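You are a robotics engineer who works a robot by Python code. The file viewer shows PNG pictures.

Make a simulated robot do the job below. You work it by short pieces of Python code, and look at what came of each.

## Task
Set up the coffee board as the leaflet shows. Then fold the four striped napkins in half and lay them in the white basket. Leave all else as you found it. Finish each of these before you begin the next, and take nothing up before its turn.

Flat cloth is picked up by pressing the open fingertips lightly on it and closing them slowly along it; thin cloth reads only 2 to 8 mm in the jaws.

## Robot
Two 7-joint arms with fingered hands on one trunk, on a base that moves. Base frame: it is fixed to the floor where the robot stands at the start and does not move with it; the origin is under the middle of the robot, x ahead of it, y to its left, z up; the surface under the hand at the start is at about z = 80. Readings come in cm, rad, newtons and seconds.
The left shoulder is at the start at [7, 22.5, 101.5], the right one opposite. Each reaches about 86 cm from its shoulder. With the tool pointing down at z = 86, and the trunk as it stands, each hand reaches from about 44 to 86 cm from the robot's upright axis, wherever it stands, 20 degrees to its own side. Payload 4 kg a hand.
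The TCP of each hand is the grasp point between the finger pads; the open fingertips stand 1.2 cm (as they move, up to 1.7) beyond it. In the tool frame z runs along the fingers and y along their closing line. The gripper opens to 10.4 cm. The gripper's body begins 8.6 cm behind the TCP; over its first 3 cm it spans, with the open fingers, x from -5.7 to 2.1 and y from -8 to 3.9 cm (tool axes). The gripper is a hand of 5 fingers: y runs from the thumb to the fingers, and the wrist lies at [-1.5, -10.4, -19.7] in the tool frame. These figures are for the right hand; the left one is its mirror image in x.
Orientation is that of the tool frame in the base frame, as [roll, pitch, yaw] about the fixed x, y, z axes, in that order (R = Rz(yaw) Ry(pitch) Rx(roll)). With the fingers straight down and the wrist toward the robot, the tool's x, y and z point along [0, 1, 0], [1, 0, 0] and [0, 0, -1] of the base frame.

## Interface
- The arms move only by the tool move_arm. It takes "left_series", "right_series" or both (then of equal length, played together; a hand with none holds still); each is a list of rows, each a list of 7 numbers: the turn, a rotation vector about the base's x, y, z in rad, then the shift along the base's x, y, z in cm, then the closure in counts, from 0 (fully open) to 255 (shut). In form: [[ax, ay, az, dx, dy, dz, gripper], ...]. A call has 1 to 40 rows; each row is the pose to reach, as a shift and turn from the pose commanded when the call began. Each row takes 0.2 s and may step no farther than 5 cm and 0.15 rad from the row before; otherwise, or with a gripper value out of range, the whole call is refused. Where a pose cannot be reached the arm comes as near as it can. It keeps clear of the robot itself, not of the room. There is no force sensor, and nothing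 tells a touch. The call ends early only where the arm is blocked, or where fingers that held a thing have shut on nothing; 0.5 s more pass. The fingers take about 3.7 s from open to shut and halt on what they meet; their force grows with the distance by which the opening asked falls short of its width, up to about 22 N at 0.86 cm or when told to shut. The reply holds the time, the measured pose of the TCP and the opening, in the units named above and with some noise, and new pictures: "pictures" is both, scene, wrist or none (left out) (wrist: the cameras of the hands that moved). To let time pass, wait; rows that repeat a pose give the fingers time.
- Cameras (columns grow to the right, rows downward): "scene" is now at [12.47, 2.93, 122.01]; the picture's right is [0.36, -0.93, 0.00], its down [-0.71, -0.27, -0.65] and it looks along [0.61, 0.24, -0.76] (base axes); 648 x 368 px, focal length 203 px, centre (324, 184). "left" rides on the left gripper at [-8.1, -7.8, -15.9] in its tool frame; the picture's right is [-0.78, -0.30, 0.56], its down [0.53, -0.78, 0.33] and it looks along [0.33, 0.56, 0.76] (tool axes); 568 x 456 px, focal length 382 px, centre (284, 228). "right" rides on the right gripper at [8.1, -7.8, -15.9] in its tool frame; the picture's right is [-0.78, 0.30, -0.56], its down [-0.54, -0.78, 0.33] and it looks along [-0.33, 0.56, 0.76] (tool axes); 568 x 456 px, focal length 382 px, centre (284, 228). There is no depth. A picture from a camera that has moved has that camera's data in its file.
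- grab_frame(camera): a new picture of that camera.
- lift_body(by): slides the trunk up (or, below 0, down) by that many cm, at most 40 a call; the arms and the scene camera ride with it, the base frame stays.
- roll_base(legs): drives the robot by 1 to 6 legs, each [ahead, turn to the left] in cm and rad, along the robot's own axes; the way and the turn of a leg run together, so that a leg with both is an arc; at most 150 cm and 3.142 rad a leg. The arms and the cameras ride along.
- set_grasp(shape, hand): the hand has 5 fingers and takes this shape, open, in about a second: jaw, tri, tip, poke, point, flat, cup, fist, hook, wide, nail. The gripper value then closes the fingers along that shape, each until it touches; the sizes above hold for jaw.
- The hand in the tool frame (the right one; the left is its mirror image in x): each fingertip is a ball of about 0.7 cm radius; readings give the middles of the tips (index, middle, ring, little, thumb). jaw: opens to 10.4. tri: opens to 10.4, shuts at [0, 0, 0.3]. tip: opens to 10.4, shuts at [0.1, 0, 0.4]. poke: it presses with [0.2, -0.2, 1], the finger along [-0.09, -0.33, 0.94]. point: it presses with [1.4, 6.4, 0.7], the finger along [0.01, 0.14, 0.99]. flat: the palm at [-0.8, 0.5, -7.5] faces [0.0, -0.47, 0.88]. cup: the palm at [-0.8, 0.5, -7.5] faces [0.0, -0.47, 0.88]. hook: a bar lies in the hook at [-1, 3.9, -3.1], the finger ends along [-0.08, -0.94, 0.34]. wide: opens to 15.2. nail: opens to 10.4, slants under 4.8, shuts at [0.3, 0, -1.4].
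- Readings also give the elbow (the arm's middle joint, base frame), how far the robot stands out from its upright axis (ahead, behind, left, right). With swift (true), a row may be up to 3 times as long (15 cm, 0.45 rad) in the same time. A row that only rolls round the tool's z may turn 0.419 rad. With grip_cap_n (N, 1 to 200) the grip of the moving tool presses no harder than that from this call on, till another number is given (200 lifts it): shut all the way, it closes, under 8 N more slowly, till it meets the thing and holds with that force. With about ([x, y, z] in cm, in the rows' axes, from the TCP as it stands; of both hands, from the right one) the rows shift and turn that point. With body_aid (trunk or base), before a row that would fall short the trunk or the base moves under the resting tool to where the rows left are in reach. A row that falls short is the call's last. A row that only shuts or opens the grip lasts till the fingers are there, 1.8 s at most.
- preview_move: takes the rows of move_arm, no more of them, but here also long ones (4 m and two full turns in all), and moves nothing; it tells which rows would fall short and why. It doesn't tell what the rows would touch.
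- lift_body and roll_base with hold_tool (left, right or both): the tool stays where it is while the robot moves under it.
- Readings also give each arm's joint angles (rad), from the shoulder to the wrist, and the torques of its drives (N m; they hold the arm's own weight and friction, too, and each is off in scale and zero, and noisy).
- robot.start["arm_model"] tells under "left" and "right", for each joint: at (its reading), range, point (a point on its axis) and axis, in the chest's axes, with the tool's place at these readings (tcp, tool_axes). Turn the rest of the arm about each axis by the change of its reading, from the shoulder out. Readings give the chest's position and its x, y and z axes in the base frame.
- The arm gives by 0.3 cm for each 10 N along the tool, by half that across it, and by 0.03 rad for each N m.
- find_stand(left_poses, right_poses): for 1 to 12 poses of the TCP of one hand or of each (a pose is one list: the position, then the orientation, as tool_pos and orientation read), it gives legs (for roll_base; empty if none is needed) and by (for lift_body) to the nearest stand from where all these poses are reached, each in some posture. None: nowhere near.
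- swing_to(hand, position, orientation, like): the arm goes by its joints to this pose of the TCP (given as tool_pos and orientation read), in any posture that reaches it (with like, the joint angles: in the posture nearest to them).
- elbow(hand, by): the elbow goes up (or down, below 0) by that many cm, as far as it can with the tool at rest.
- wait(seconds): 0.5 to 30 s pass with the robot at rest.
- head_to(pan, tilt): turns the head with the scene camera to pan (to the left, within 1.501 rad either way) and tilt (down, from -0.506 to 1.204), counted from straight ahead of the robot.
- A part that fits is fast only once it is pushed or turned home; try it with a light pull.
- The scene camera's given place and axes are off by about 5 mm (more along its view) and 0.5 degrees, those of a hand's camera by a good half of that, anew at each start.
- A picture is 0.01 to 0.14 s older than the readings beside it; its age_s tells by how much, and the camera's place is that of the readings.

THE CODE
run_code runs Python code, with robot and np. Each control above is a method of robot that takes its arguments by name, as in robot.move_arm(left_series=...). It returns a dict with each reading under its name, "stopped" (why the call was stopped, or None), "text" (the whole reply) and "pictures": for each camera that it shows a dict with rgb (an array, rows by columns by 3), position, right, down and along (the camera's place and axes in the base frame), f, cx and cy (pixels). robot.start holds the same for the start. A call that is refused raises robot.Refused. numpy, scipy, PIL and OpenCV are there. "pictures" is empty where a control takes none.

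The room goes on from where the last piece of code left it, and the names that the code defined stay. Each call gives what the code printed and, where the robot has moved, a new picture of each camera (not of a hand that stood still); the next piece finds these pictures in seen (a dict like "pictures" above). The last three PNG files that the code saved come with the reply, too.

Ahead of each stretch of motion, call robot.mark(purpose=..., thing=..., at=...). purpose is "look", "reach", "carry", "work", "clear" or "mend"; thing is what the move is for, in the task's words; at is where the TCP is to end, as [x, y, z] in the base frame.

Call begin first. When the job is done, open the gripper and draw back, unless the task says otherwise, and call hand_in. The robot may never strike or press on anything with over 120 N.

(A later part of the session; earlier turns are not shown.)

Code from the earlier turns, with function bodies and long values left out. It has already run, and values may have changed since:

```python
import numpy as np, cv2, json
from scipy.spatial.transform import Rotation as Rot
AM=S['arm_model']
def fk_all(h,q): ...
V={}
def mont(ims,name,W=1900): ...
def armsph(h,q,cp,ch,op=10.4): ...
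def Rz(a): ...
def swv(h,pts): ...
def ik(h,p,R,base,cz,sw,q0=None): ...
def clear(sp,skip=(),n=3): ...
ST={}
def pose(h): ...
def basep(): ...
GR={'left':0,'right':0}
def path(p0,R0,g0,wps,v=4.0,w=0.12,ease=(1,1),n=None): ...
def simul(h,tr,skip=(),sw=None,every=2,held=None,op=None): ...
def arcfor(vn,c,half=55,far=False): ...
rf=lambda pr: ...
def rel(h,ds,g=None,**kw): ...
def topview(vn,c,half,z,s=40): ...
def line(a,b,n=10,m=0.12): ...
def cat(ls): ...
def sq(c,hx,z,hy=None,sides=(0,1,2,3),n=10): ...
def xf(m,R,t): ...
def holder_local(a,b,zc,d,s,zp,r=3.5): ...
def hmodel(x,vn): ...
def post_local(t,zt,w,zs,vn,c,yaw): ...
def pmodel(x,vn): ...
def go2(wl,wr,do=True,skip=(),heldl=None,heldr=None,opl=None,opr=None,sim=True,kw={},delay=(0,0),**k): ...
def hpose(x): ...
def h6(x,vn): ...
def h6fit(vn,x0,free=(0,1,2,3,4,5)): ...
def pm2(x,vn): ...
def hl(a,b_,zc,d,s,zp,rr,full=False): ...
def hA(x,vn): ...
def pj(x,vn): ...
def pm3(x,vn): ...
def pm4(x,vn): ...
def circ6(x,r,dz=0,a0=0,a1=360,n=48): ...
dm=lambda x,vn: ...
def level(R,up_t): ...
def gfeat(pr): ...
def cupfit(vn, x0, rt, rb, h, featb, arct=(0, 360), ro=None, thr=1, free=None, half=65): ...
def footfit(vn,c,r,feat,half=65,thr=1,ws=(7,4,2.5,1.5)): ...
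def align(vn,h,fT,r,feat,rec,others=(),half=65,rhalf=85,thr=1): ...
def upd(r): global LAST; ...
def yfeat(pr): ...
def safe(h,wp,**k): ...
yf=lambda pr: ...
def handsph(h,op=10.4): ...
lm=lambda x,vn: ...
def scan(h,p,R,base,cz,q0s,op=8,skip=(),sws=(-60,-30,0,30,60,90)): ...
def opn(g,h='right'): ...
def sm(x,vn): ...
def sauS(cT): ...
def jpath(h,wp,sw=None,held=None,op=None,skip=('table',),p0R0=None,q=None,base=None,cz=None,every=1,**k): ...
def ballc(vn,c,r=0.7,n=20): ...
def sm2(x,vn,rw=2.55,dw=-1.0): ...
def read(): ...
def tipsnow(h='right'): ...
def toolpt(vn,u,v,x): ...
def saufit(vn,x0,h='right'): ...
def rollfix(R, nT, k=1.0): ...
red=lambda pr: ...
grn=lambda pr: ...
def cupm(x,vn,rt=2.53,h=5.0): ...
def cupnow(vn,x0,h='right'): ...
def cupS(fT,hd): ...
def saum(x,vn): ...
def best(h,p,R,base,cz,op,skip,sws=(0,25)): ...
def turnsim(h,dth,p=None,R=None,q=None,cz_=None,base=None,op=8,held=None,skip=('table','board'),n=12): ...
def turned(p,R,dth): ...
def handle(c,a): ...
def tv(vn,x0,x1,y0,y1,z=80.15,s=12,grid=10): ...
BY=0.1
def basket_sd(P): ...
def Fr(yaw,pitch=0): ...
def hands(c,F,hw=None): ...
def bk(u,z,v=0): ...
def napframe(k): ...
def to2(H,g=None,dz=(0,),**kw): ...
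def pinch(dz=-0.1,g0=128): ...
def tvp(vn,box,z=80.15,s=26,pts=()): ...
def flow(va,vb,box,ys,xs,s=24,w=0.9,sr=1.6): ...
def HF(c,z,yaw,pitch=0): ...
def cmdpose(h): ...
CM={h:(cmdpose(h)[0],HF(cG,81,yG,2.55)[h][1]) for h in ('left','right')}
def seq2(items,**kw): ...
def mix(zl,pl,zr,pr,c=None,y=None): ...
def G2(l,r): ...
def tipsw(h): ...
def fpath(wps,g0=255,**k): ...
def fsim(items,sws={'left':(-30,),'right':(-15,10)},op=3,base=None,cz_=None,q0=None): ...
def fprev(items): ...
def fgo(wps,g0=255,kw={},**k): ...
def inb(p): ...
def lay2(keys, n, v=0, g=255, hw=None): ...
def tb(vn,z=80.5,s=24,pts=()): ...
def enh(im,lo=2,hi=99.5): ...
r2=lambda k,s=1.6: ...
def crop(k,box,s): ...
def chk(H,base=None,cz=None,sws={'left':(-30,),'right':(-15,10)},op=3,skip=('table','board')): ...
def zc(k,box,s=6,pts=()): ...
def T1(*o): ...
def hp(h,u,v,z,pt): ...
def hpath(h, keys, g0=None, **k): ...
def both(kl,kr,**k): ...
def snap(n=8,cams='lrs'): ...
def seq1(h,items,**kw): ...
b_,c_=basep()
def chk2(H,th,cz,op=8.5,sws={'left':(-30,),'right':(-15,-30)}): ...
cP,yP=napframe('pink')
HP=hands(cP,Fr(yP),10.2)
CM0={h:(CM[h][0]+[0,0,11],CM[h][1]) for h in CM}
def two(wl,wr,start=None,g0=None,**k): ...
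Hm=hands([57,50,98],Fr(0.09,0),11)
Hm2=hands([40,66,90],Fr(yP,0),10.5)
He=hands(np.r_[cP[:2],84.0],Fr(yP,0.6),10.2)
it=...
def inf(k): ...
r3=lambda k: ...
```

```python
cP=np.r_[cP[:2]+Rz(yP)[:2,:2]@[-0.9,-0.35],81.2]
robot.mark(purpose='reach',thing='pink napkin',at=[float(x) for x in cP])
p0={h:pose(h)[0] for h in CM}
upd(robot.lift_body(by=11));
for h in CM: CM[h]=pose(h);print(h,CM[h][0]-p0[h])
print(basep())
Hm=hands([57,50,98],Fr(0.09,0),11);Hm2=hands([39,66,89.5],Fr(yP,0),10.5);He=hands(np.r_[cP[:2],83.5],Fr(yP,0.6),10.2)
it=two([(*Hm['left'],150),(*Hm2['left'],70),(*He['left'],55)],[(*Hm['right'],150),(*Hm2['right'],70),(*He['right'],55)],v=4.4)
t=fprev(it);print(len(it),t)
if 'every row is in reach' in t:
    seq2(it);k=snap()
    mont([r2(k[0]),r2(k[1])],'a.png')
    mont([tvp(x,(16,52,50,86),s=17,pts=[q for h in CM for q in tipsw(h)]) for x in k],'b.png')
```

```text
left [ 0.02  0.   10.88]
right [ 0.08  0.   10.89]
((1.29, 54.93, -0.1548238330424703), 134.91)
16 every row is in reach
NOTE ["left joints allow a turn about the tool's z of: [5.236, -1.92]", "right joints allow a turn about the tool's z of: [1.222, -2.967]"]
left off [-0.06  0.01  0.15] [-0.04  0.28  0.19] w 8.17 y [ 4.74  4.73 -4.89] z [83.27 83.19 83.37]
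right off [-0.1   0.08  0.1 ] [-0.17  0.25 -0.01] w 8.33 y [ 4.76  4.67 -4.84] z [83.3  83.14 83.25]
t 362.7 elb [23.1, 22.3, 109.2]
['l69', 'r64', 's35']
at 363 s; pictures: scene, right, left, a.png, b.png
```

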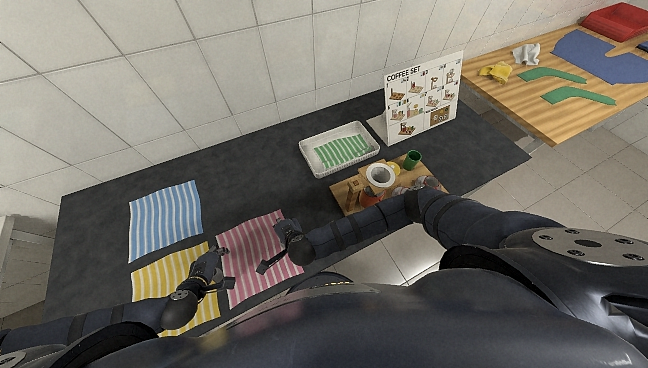

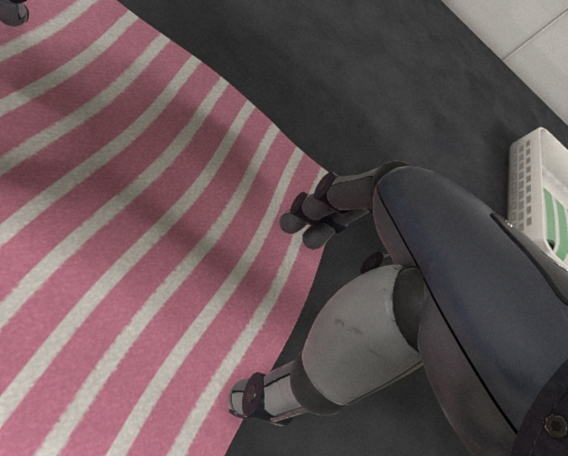

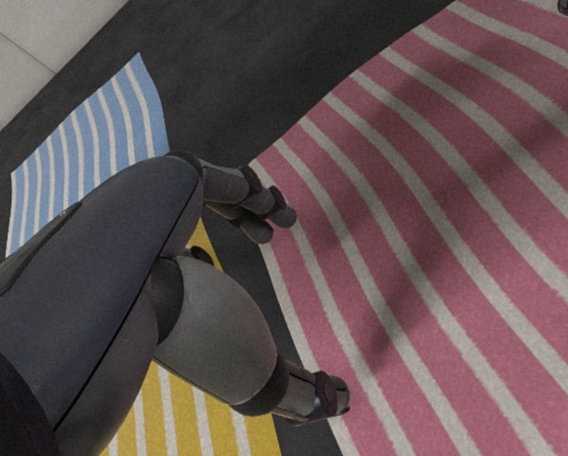

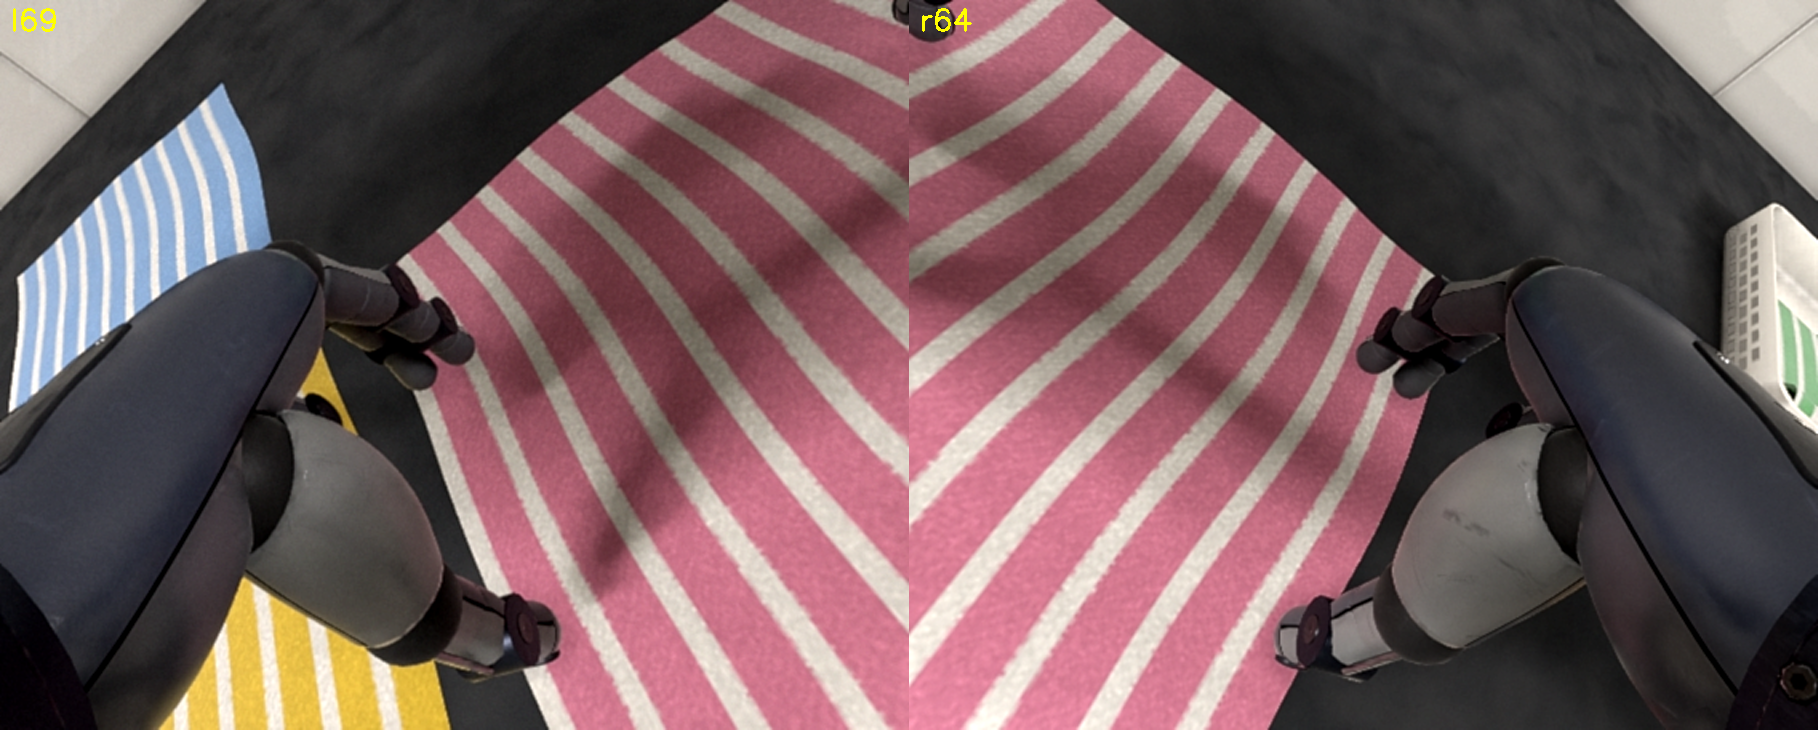

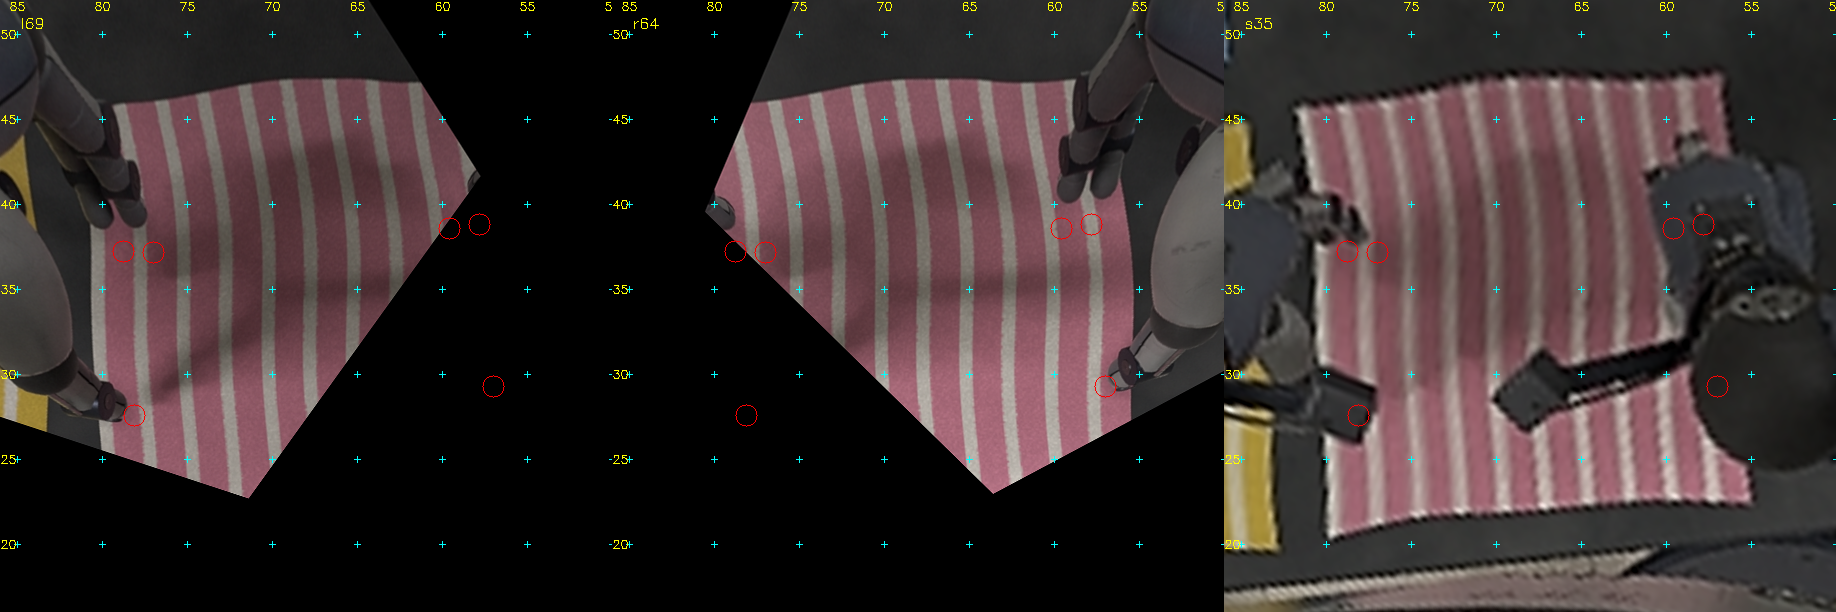

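```python
def avgpose(n=16):
    rs=[robot.grab_frame(camera='scene') for i in range(n)];o={}
    for h in CM:
        o[h]=(np.mean([r[h+'_tool_pos'] for r in rs],0),Rot.from_euler('xyz',[r[h+'_orientation'] for r in rs]).mean().as_matrix(),np.mean([r[h+'_fingertips'] for r in rs],0))
    return o
try:
    A=avgpose()
    for h in A:
        p,R,t=A[h];print(h,p-CM[h][0],np.degrees(Rot.from_matrix(R@CM[h][1].T).as_rotvec()),(t@R.T+p)[[0,1,4],2],cmdpose(h)[0]-CM[h][0])
except Exception as e: print('ERR',e,robot.grab_frame(camera='scene').keys())
def real():
    b,c=basep()
    for h in CM:
        q=np.array(ST[h+'_joint angles']);print(h,'sw',round(swv(h,fk_all(h,q)[2])),q,clear(armsph(h,q,[b[0],b[1],c],b[2],3),('table','board'),3))
real()
```

```text
ERR 'left_tool_pos' dict_keys(['stopped', 'text', 'taken', 'pictures'])
left sw 38 [ 0.46  1.22 -1.77  2.15 -0.45 -1.01  2.06] [(36.5, 'holder', 47), (37.3, 'post', 47), (41.6, 'basket', 2)]
right sw -33 [ 0.66  0.25 -1.78  1.8  -0.06 -1.28  1.56] [(7.7, 'holder', 58), (8.5, 'dripB', 61), (9.2, 'post', 56)]
at 363 s; pictures: none, as the robot has not moved
```

```python
for h in CM: print(h,cmdpose(h)[0]-CM[h][0],tipsnow(h)[[0,1,4],2])
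for h in CM:
    d=cmdpose(h)[0]-CM[h][0];CM[h]=(CM[h][0]+[0,0,d[2]],CM[h][1])
Hz=lambda z,pt=0.6:hands(np.r_[cP[:2],z],Fr(yP,pt),10.2)
it=[(Hz(82.5),55),(Hz(81.6),55),(Hz(81.2),55),(Hz(81.06),55)]+[(Hz(81.06),g) for g in (70,85,100,115,130,145,160)]
seq2(it,grip_cap_n=14);k=snap()
mont([r2(k[0]),r2(k[1])],'a.png')
mont([tvp(x,(16,52,50,86),s=17,pts=[q for h in CM for q in tipsw(h)]) for x in k],'b.png')
```

```text
left [-0.07  0.09  0.08] [83.2 83.2 83.3]
right [-0.1   0.06  0.15] [83.4 83.2 83.3]
NOTE ["left joints allow a turn about the tool's z of: [0.873, -2.094]", "right joints allow a turn about the tool's z of: [1.222, -2.793]", 'stopped in row 7 (left hand): the held thing left the tool; the commanded pose is now the measured one']
stop stopped in row 7 (left hand): the held thing left the tool; the commanded pose is now the measured one 6.55 4.07
NOTE ["left joints allow a turn about the tool's z of: [0.873, -2.094]", "right joints allow a turn about the tool's z of: [1.222, -2.793]", 'stopped in row 2 (left hand): the held thing left the tool; the commanded pose is now the measured one']
stop stopped in row 2 (left hand): the held thing left the tool; the commanded pose is now the measured one 5.38 5.22
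NOTE ["left joints allow a turn about the tool's z of: [0.873, -2.094]", "right joints allow a turn about the tool's z of: [1.222, -2.793]", 'stopped in row 2 (right hand): the held thing left the tool; the commanded pose is now the measured one']
stop stopped in row 2 (right hand): the held thing left the tool; the commanded pose is now the measured one 3.7 4.03
left off [-0.1   0.04  0.2 ] [0.07 0.1  0.2 ] w 3.7 y [ 2.61  2.49 -2.69] z [80.98 80.87 80.92]
right off [-0.18 -0.02  0.24] [-0.03  0.1   0.03] w 4.03 y [ 2.72  2.47 -3.02] z [81.04 80.8  81.02]
t 370.8 elb [22.2, 22.6, 108.5]
['l70', 'r65', 's36']
at 371 s; pictures: scene, right, left, a.png, b.png
```

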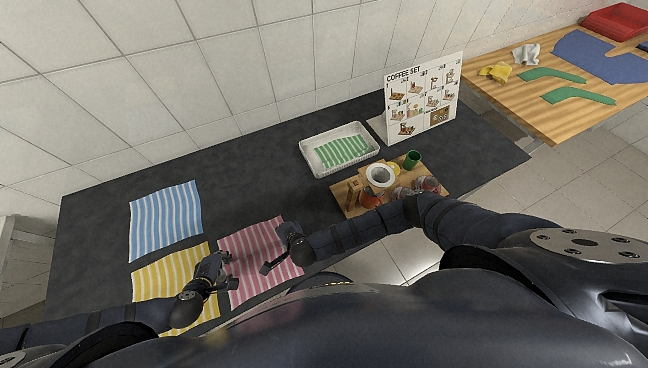

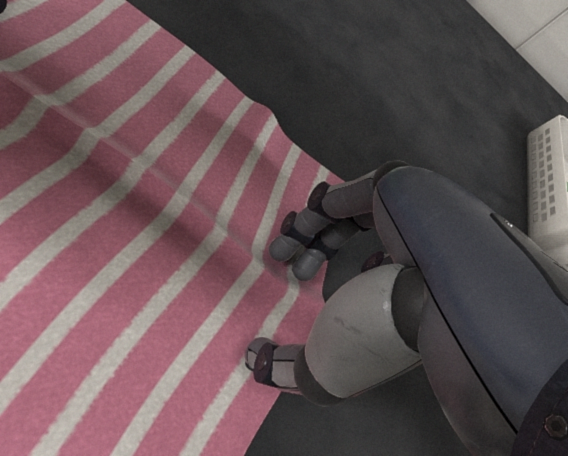

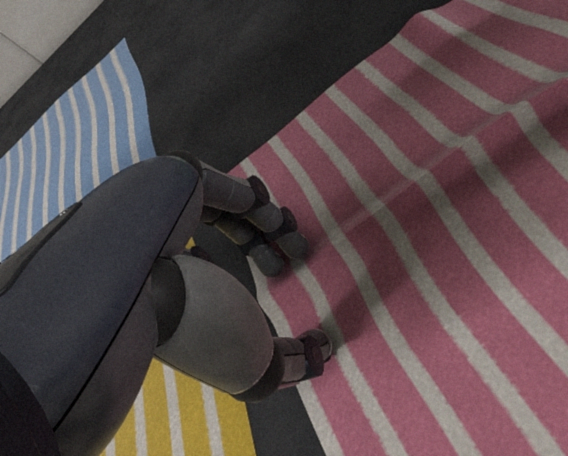

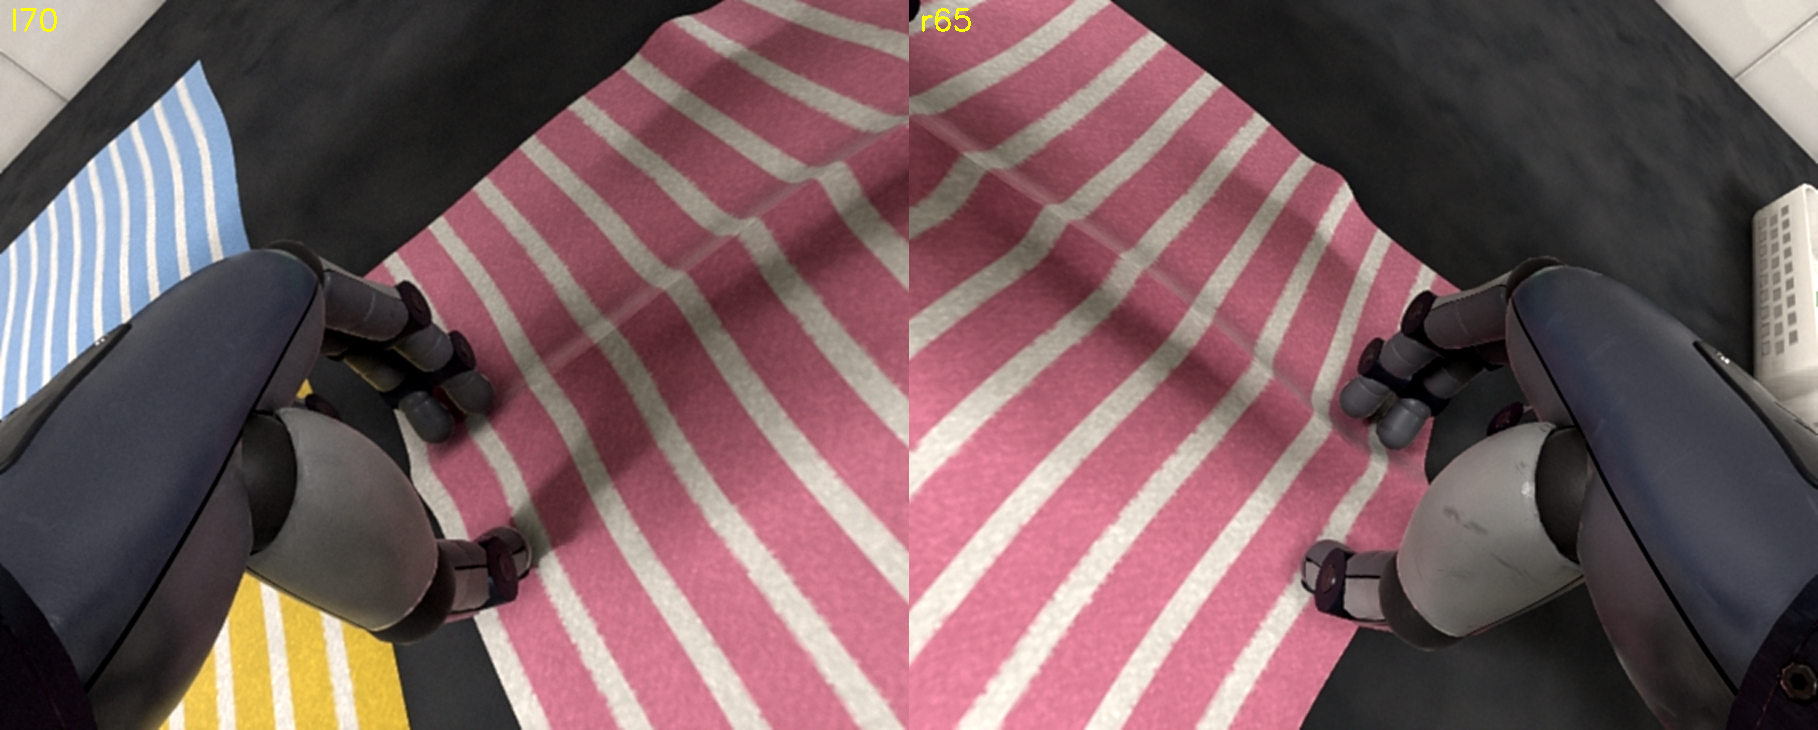

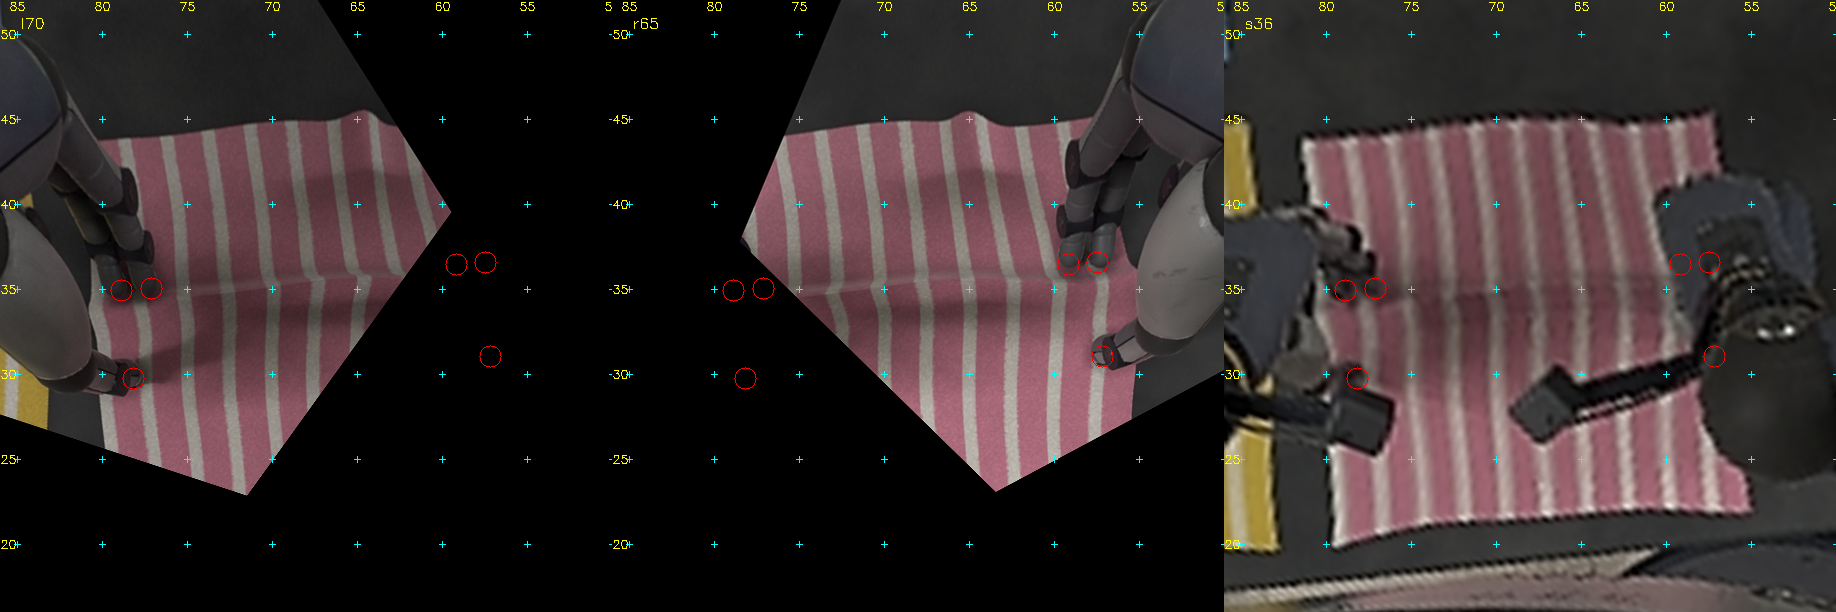

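```python
it=[(Hz(81.08),g) for g in (175,190,205,220,255)]
seq2(it);k=snap()
mont([r2(k[0]),r2(k[1])],'a.png')
mont([tvp(x,(16,52,50,86),s=17,pts=[q for h in CM for q in tipsw(h)]) for x in k],'b.png')
```

```text
NOTE ["left joints allow a turn about the tool's z of: [0.873, -2.094]", "right joints allow a turn about the tool's z of: [1.222, -2.793]"]
left off [ 0.01 -0.    0.08] [-0.05  0.11  0.09] w 1.27 y [ 1.11  0.97 -0.32] z [80.94 80.86 81.27]
right off [-0.06 -0.06  0.05] [-0.05  0.21 -0.01] w 0.99 y [ 1.01  0.85 -0.58] z [80.92 80.91 81.15]
t 372.9 elb [22.2, 22.6, 108.5]
['l71', 'r66', 's37']
at 373 s; pictures: scene, right, left, a.png, b.png
```

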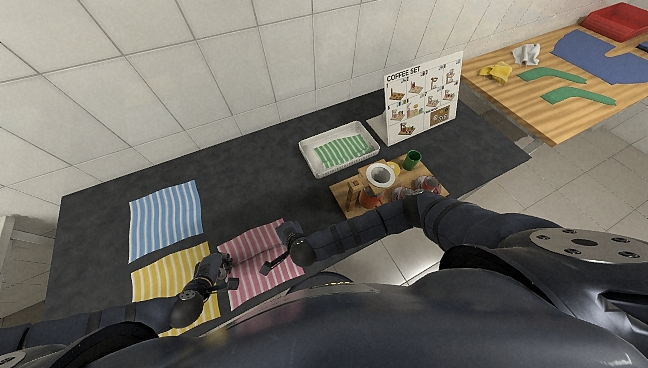

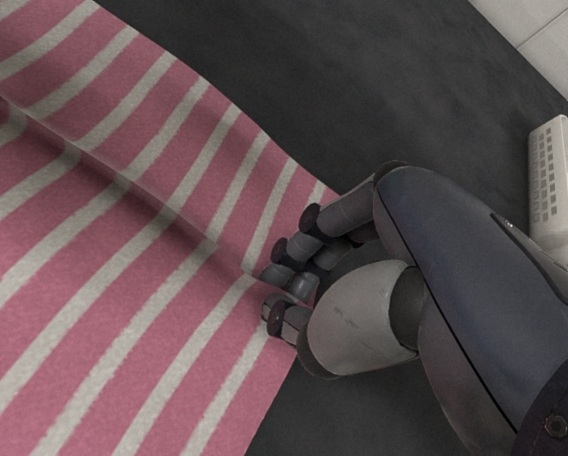

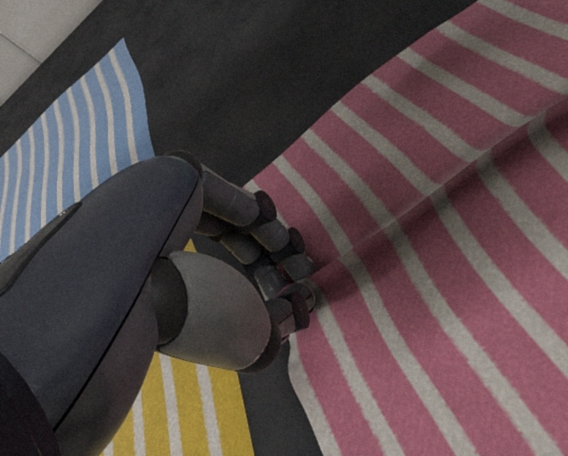

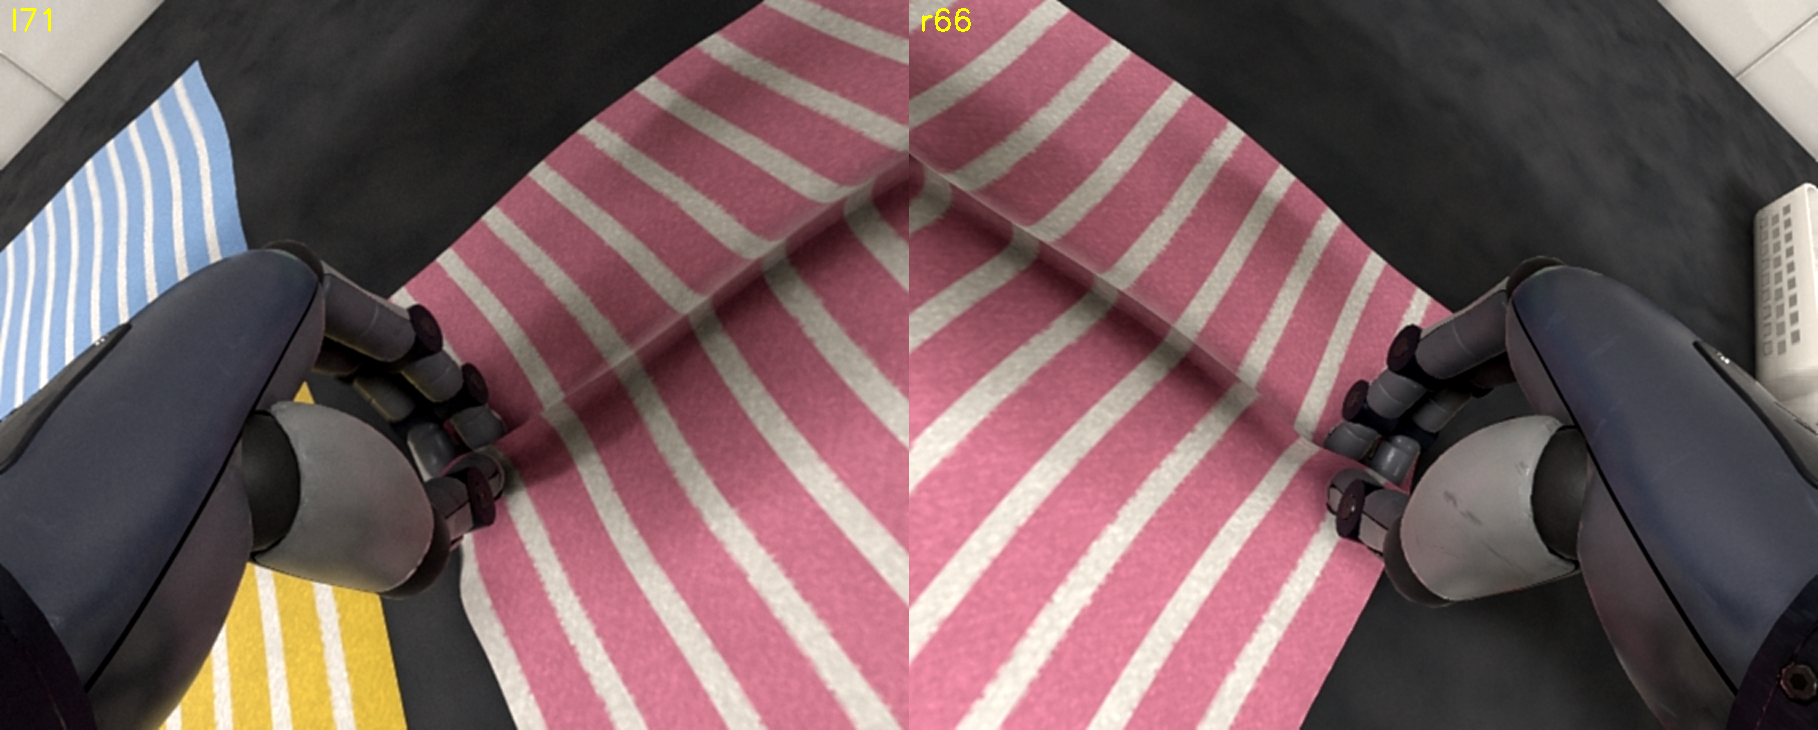

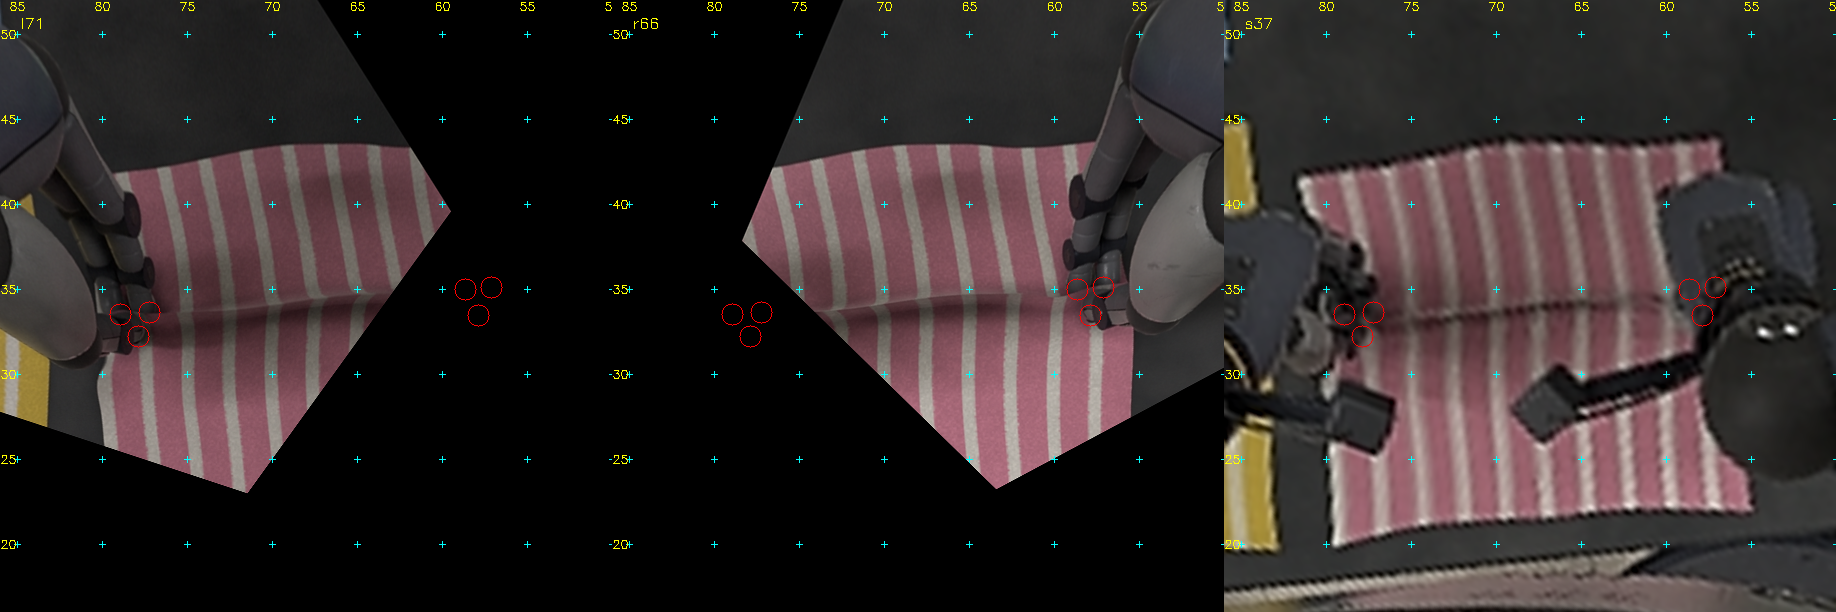

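```python
robot.mark(purpose='work',thing='pink napkin',at=[41.,63.5,99.])
def fw(keys,g=255,start=None,**k):
    # keys: (centre xyz,yaw,pitch,hw)
    Hs=[hands(c,Fr(y,pt),hw) for c,y,pt,hw in keys]
    return two([(*H['left'],g) for H in Hs],[(*H['right'],g) for H in Hs],start=start,**k)
it=fw([(np.r_[cP[:2]+[0.2,0],84],yP,0.6,10.2),(np.r_[cP[:2]+[2,-0.5],92],yP,1,10.4),([41,64,99],yP,4,10.5)],v=3.0)
t=fprev(it);print(len(it),t)
fsim(it,sws={'left':(38,),'right':(-15,-35,-50)})
it2=fw([([56,49,106],0.09,14,10.5),(bk(11.3,110),BY,27,10.5)],start=it[-1][0],g0=G2(255,255),v=3.8)
fsim(it2,sws={'left':(-30,),'right':(-15,-35,-50)})
seq2(it);k=snap();real()
mont([r2(k[0]),r2(k[1]),zc(k[2],(170,170,330,300),6)],'a.png')
```

```text
9 every row is in reach
left 38 n 9 err 0.03 q4 2.1 2.49 [(34.3, 'holder', 47, 8), (34.9, 'post', 47, 8), (39.3, 'basket', 5, 8)]
right -15 n 9 err 0.0 q4 1.75 2.09 [(6.9, 'holder', 57, 0), (7.3, 'post', 57, 0), (8.8, 'dripB', 59, 0)]
right -35 n 9 err 0.0 q4 1.75 2.09 [(7.8, 'holder', 58, 0), (8.8, 'dripB', 61, 2), (9.3, 'post', 56, 0)]
right -50 n 9 err 0.0 q4 1.75 2.09 [(9.8, 'holder', 58, 6), (10.4, 'dripB', 61, 6), (10.9, 'post', 56, 8)]
left -30 n 17 err 0.0 q4 0.68 2.49 [(15.5, 'wall', 8, 16), (21.7, 'holder', 47, 10), (22.1, 'post', 47, 10), (24.1, 'basket', 30, 14)]
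right -15 n 17 err 0.0 q4 0.57 2.1 [(10.4, 'leaflet', 23, 16), (12.5, 'holder', 28, 4), (13.1, 'post', 43, 2), (14.8, 'dripB', 58, 0)]
right -35 n 17 err 0.0 q4 0.57 2.1 [(10.2, 'holder', 61, 0), (10.4, 'leaflet', 23, 16), (10.6, 'dripB', 61, 0), (11.3, 'post', 56, 0)]
right -50 n 17 err 0.0 q4 0.57 2.1 [(9.9, 'holder', 58, 0), (10.4, 'leaflet', 23, 16), (10.6, 'dripB', 57, 4), (10.9, 'post', 55, 2)]
NOTE ["left joints allow a turn about the tool's z of: [0.698, -1.396]", "right joints allow a turn about the tool's z of: [0.698, -1.222]"]
left off [ 0.06 -0.09  0.11] [ 0.16  0.06 -0.09] w 0.69 y [ 1.03  0.66 -0.32] z [98.83 98.81 99.07]
right off [0.03 0.01 0.11] [0.3  0.   0.14] w 0.55 y [ 0.85  0.68 -0.47] z [98.76 98.8  99.01]
t 375.4 elb [27.5, 17.4, 115.8]
['l72', 'r67', 's38']
left sw 10 [ 0.78  1.34 -1.58  2.5   0.06 -1.18  1.69] [(34.2, 'holder', 47), (34.8, 'post', 47), (39.2, 'basket', 5)]
right sw -25 [ 0.91  0.39 -1.54  2.1   0.25 -1.43  1.36] [(11.6, 'holder', 61), (11.9, 'dripB', 61), (12.1, 'post', 56)]
at 376 s; pictures: scene, right, left, a.png
```

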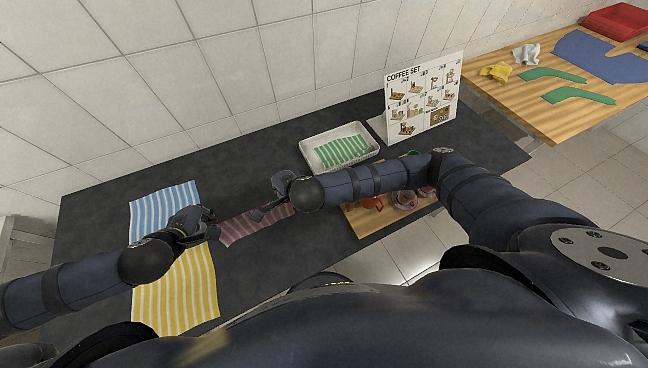

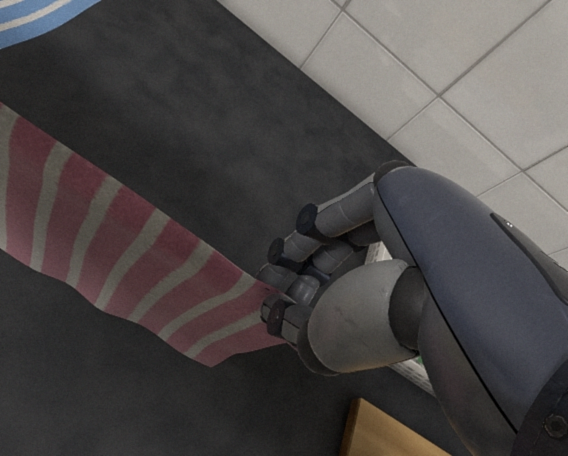

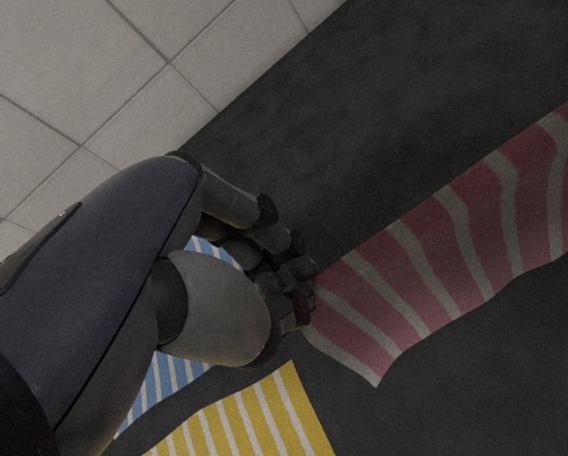

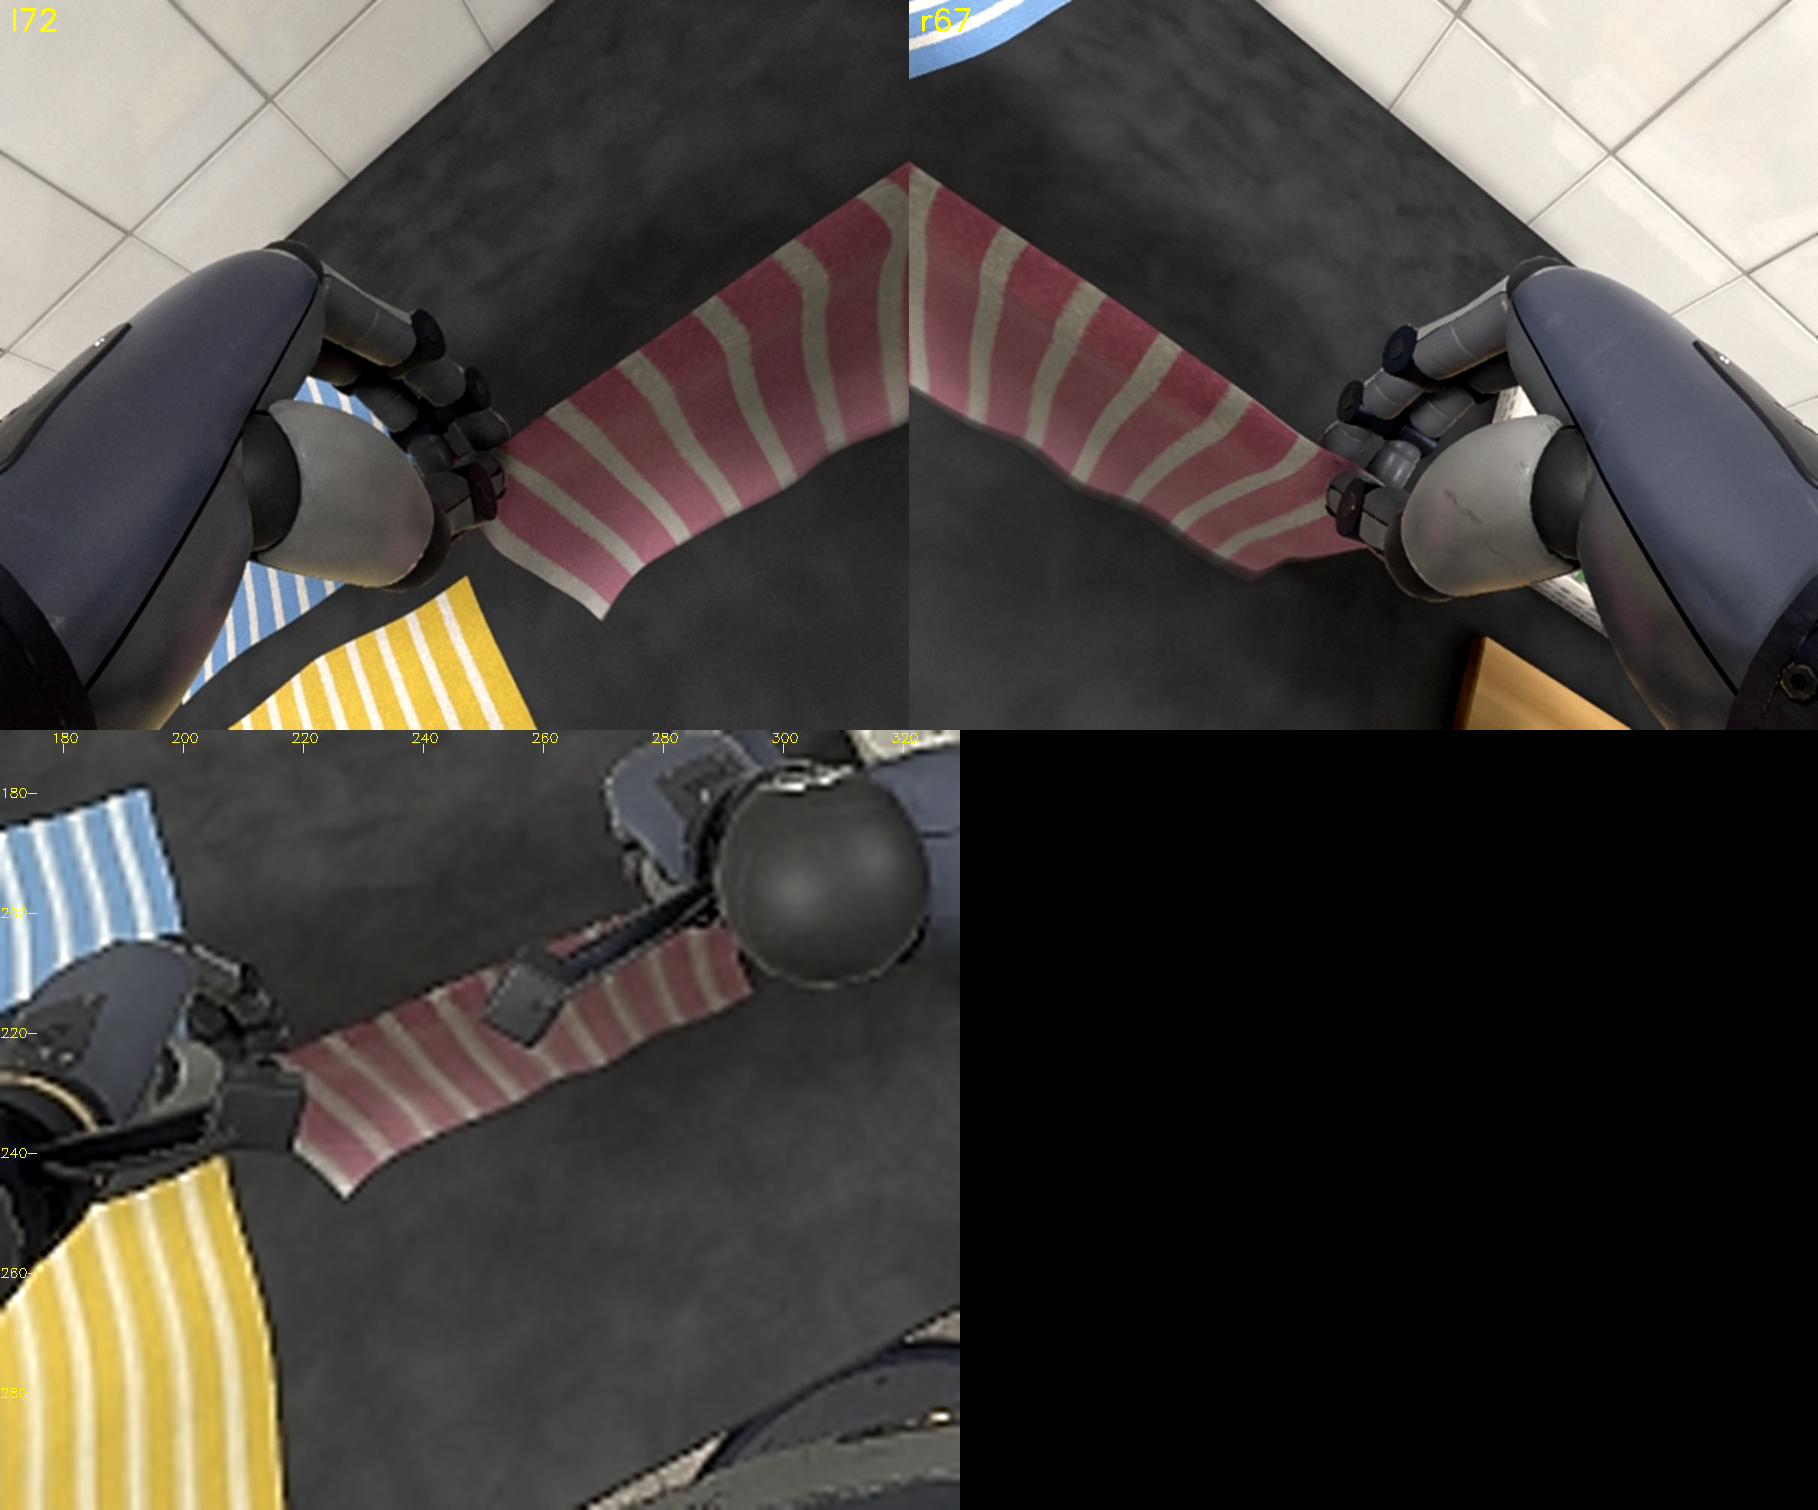

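```python
robot.mark(purpose='carry',thing='pink napkin',at=[float(x) for x in bk(11.6,96)])
it2=fw([([56,49,105.5],0.09,14,10.5),(bk(11.6,110),BY,27,10.5)],v=3.6)
t=fprev(it2);print(len(it2),t)
assert 'every row is in reach' in t
seq2(it2);real()
assert min(ST['left_gripper_width'],ST['right_gripper_width'])>0.2
c0=basep()[1];upd(robot.lift_body(by=-14));dz=basep()[1]-c0
for h in CM: CM[h]=(CM[h][0]+[0,0,dz],CM[h][1]);print(h,inb(pose(h)[0]),pose(h)[0]-CM[h][0],ST[h+'_gripper_width'])
real();k=snap()
mont([r2(k[0]),r2(k[1]),zc(k[2],(280,70,400,170),8)],'a.png')
```

```text
18 every row is in reach
NOTE ["left joints allow a turn about the tool's z of: [0.873, -0.175]", "right joints allow a turn about the tool's z of: [0.0, 0.0]"]
left off [-0.07 -0.18  0.09] [-0.14  0.24 -0.18] w 0.69 y [ 1.03  0.66 -0.32] z [110.2  110.11 109.91]
right off [-0.03  0.02  0.  ] [ 0.24 -0.11  0.25] w 0.48 y [ 0.85  0.68 -0.54] z [109.98 110.02 109.61]
t 380.1 elb [31.5, 14.2, 126.6]
left sw -15 [ 1.3  -0.2  -1.44  0.65  0.18 -0.98  1.41] [(15.3, 'wall', 8), (24.2, 'basket', 30), (24.3, 'holder', 53)]
right sw -19 [ 1.26  0.46 -1.16  0.53  1.96 -0.5  -0.83] [(10.4, 'leaflet', 23), (15.3, 'wall', 8), (20.6, 'strut', 21)]
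left [11.57 10.48 96.18] [-0.02 -0.03  0.15] 0.69
right [ 11.56 -10.46  96.07] [-0.04  0.04  0.04] 0.48
left sw -14 [ 1.3  -0.19 -1.45  0.66  0.18 -0.98  1.41] [(10.2, 'basket', 30), (15.3, 'wall', 8), (15.6, 'holder', 53)]
right sw -18 [ 1.27  0.46 -1.19  0.53  1.98 -0.49 -0.83] [(4.6, 'leaflet', 42), (8.0, 'holder', 61), (8.1, 'dripB', 58)]
['l73', 'r68', 's39']
at 383 s; pictures: scene, right, left, a.png
```

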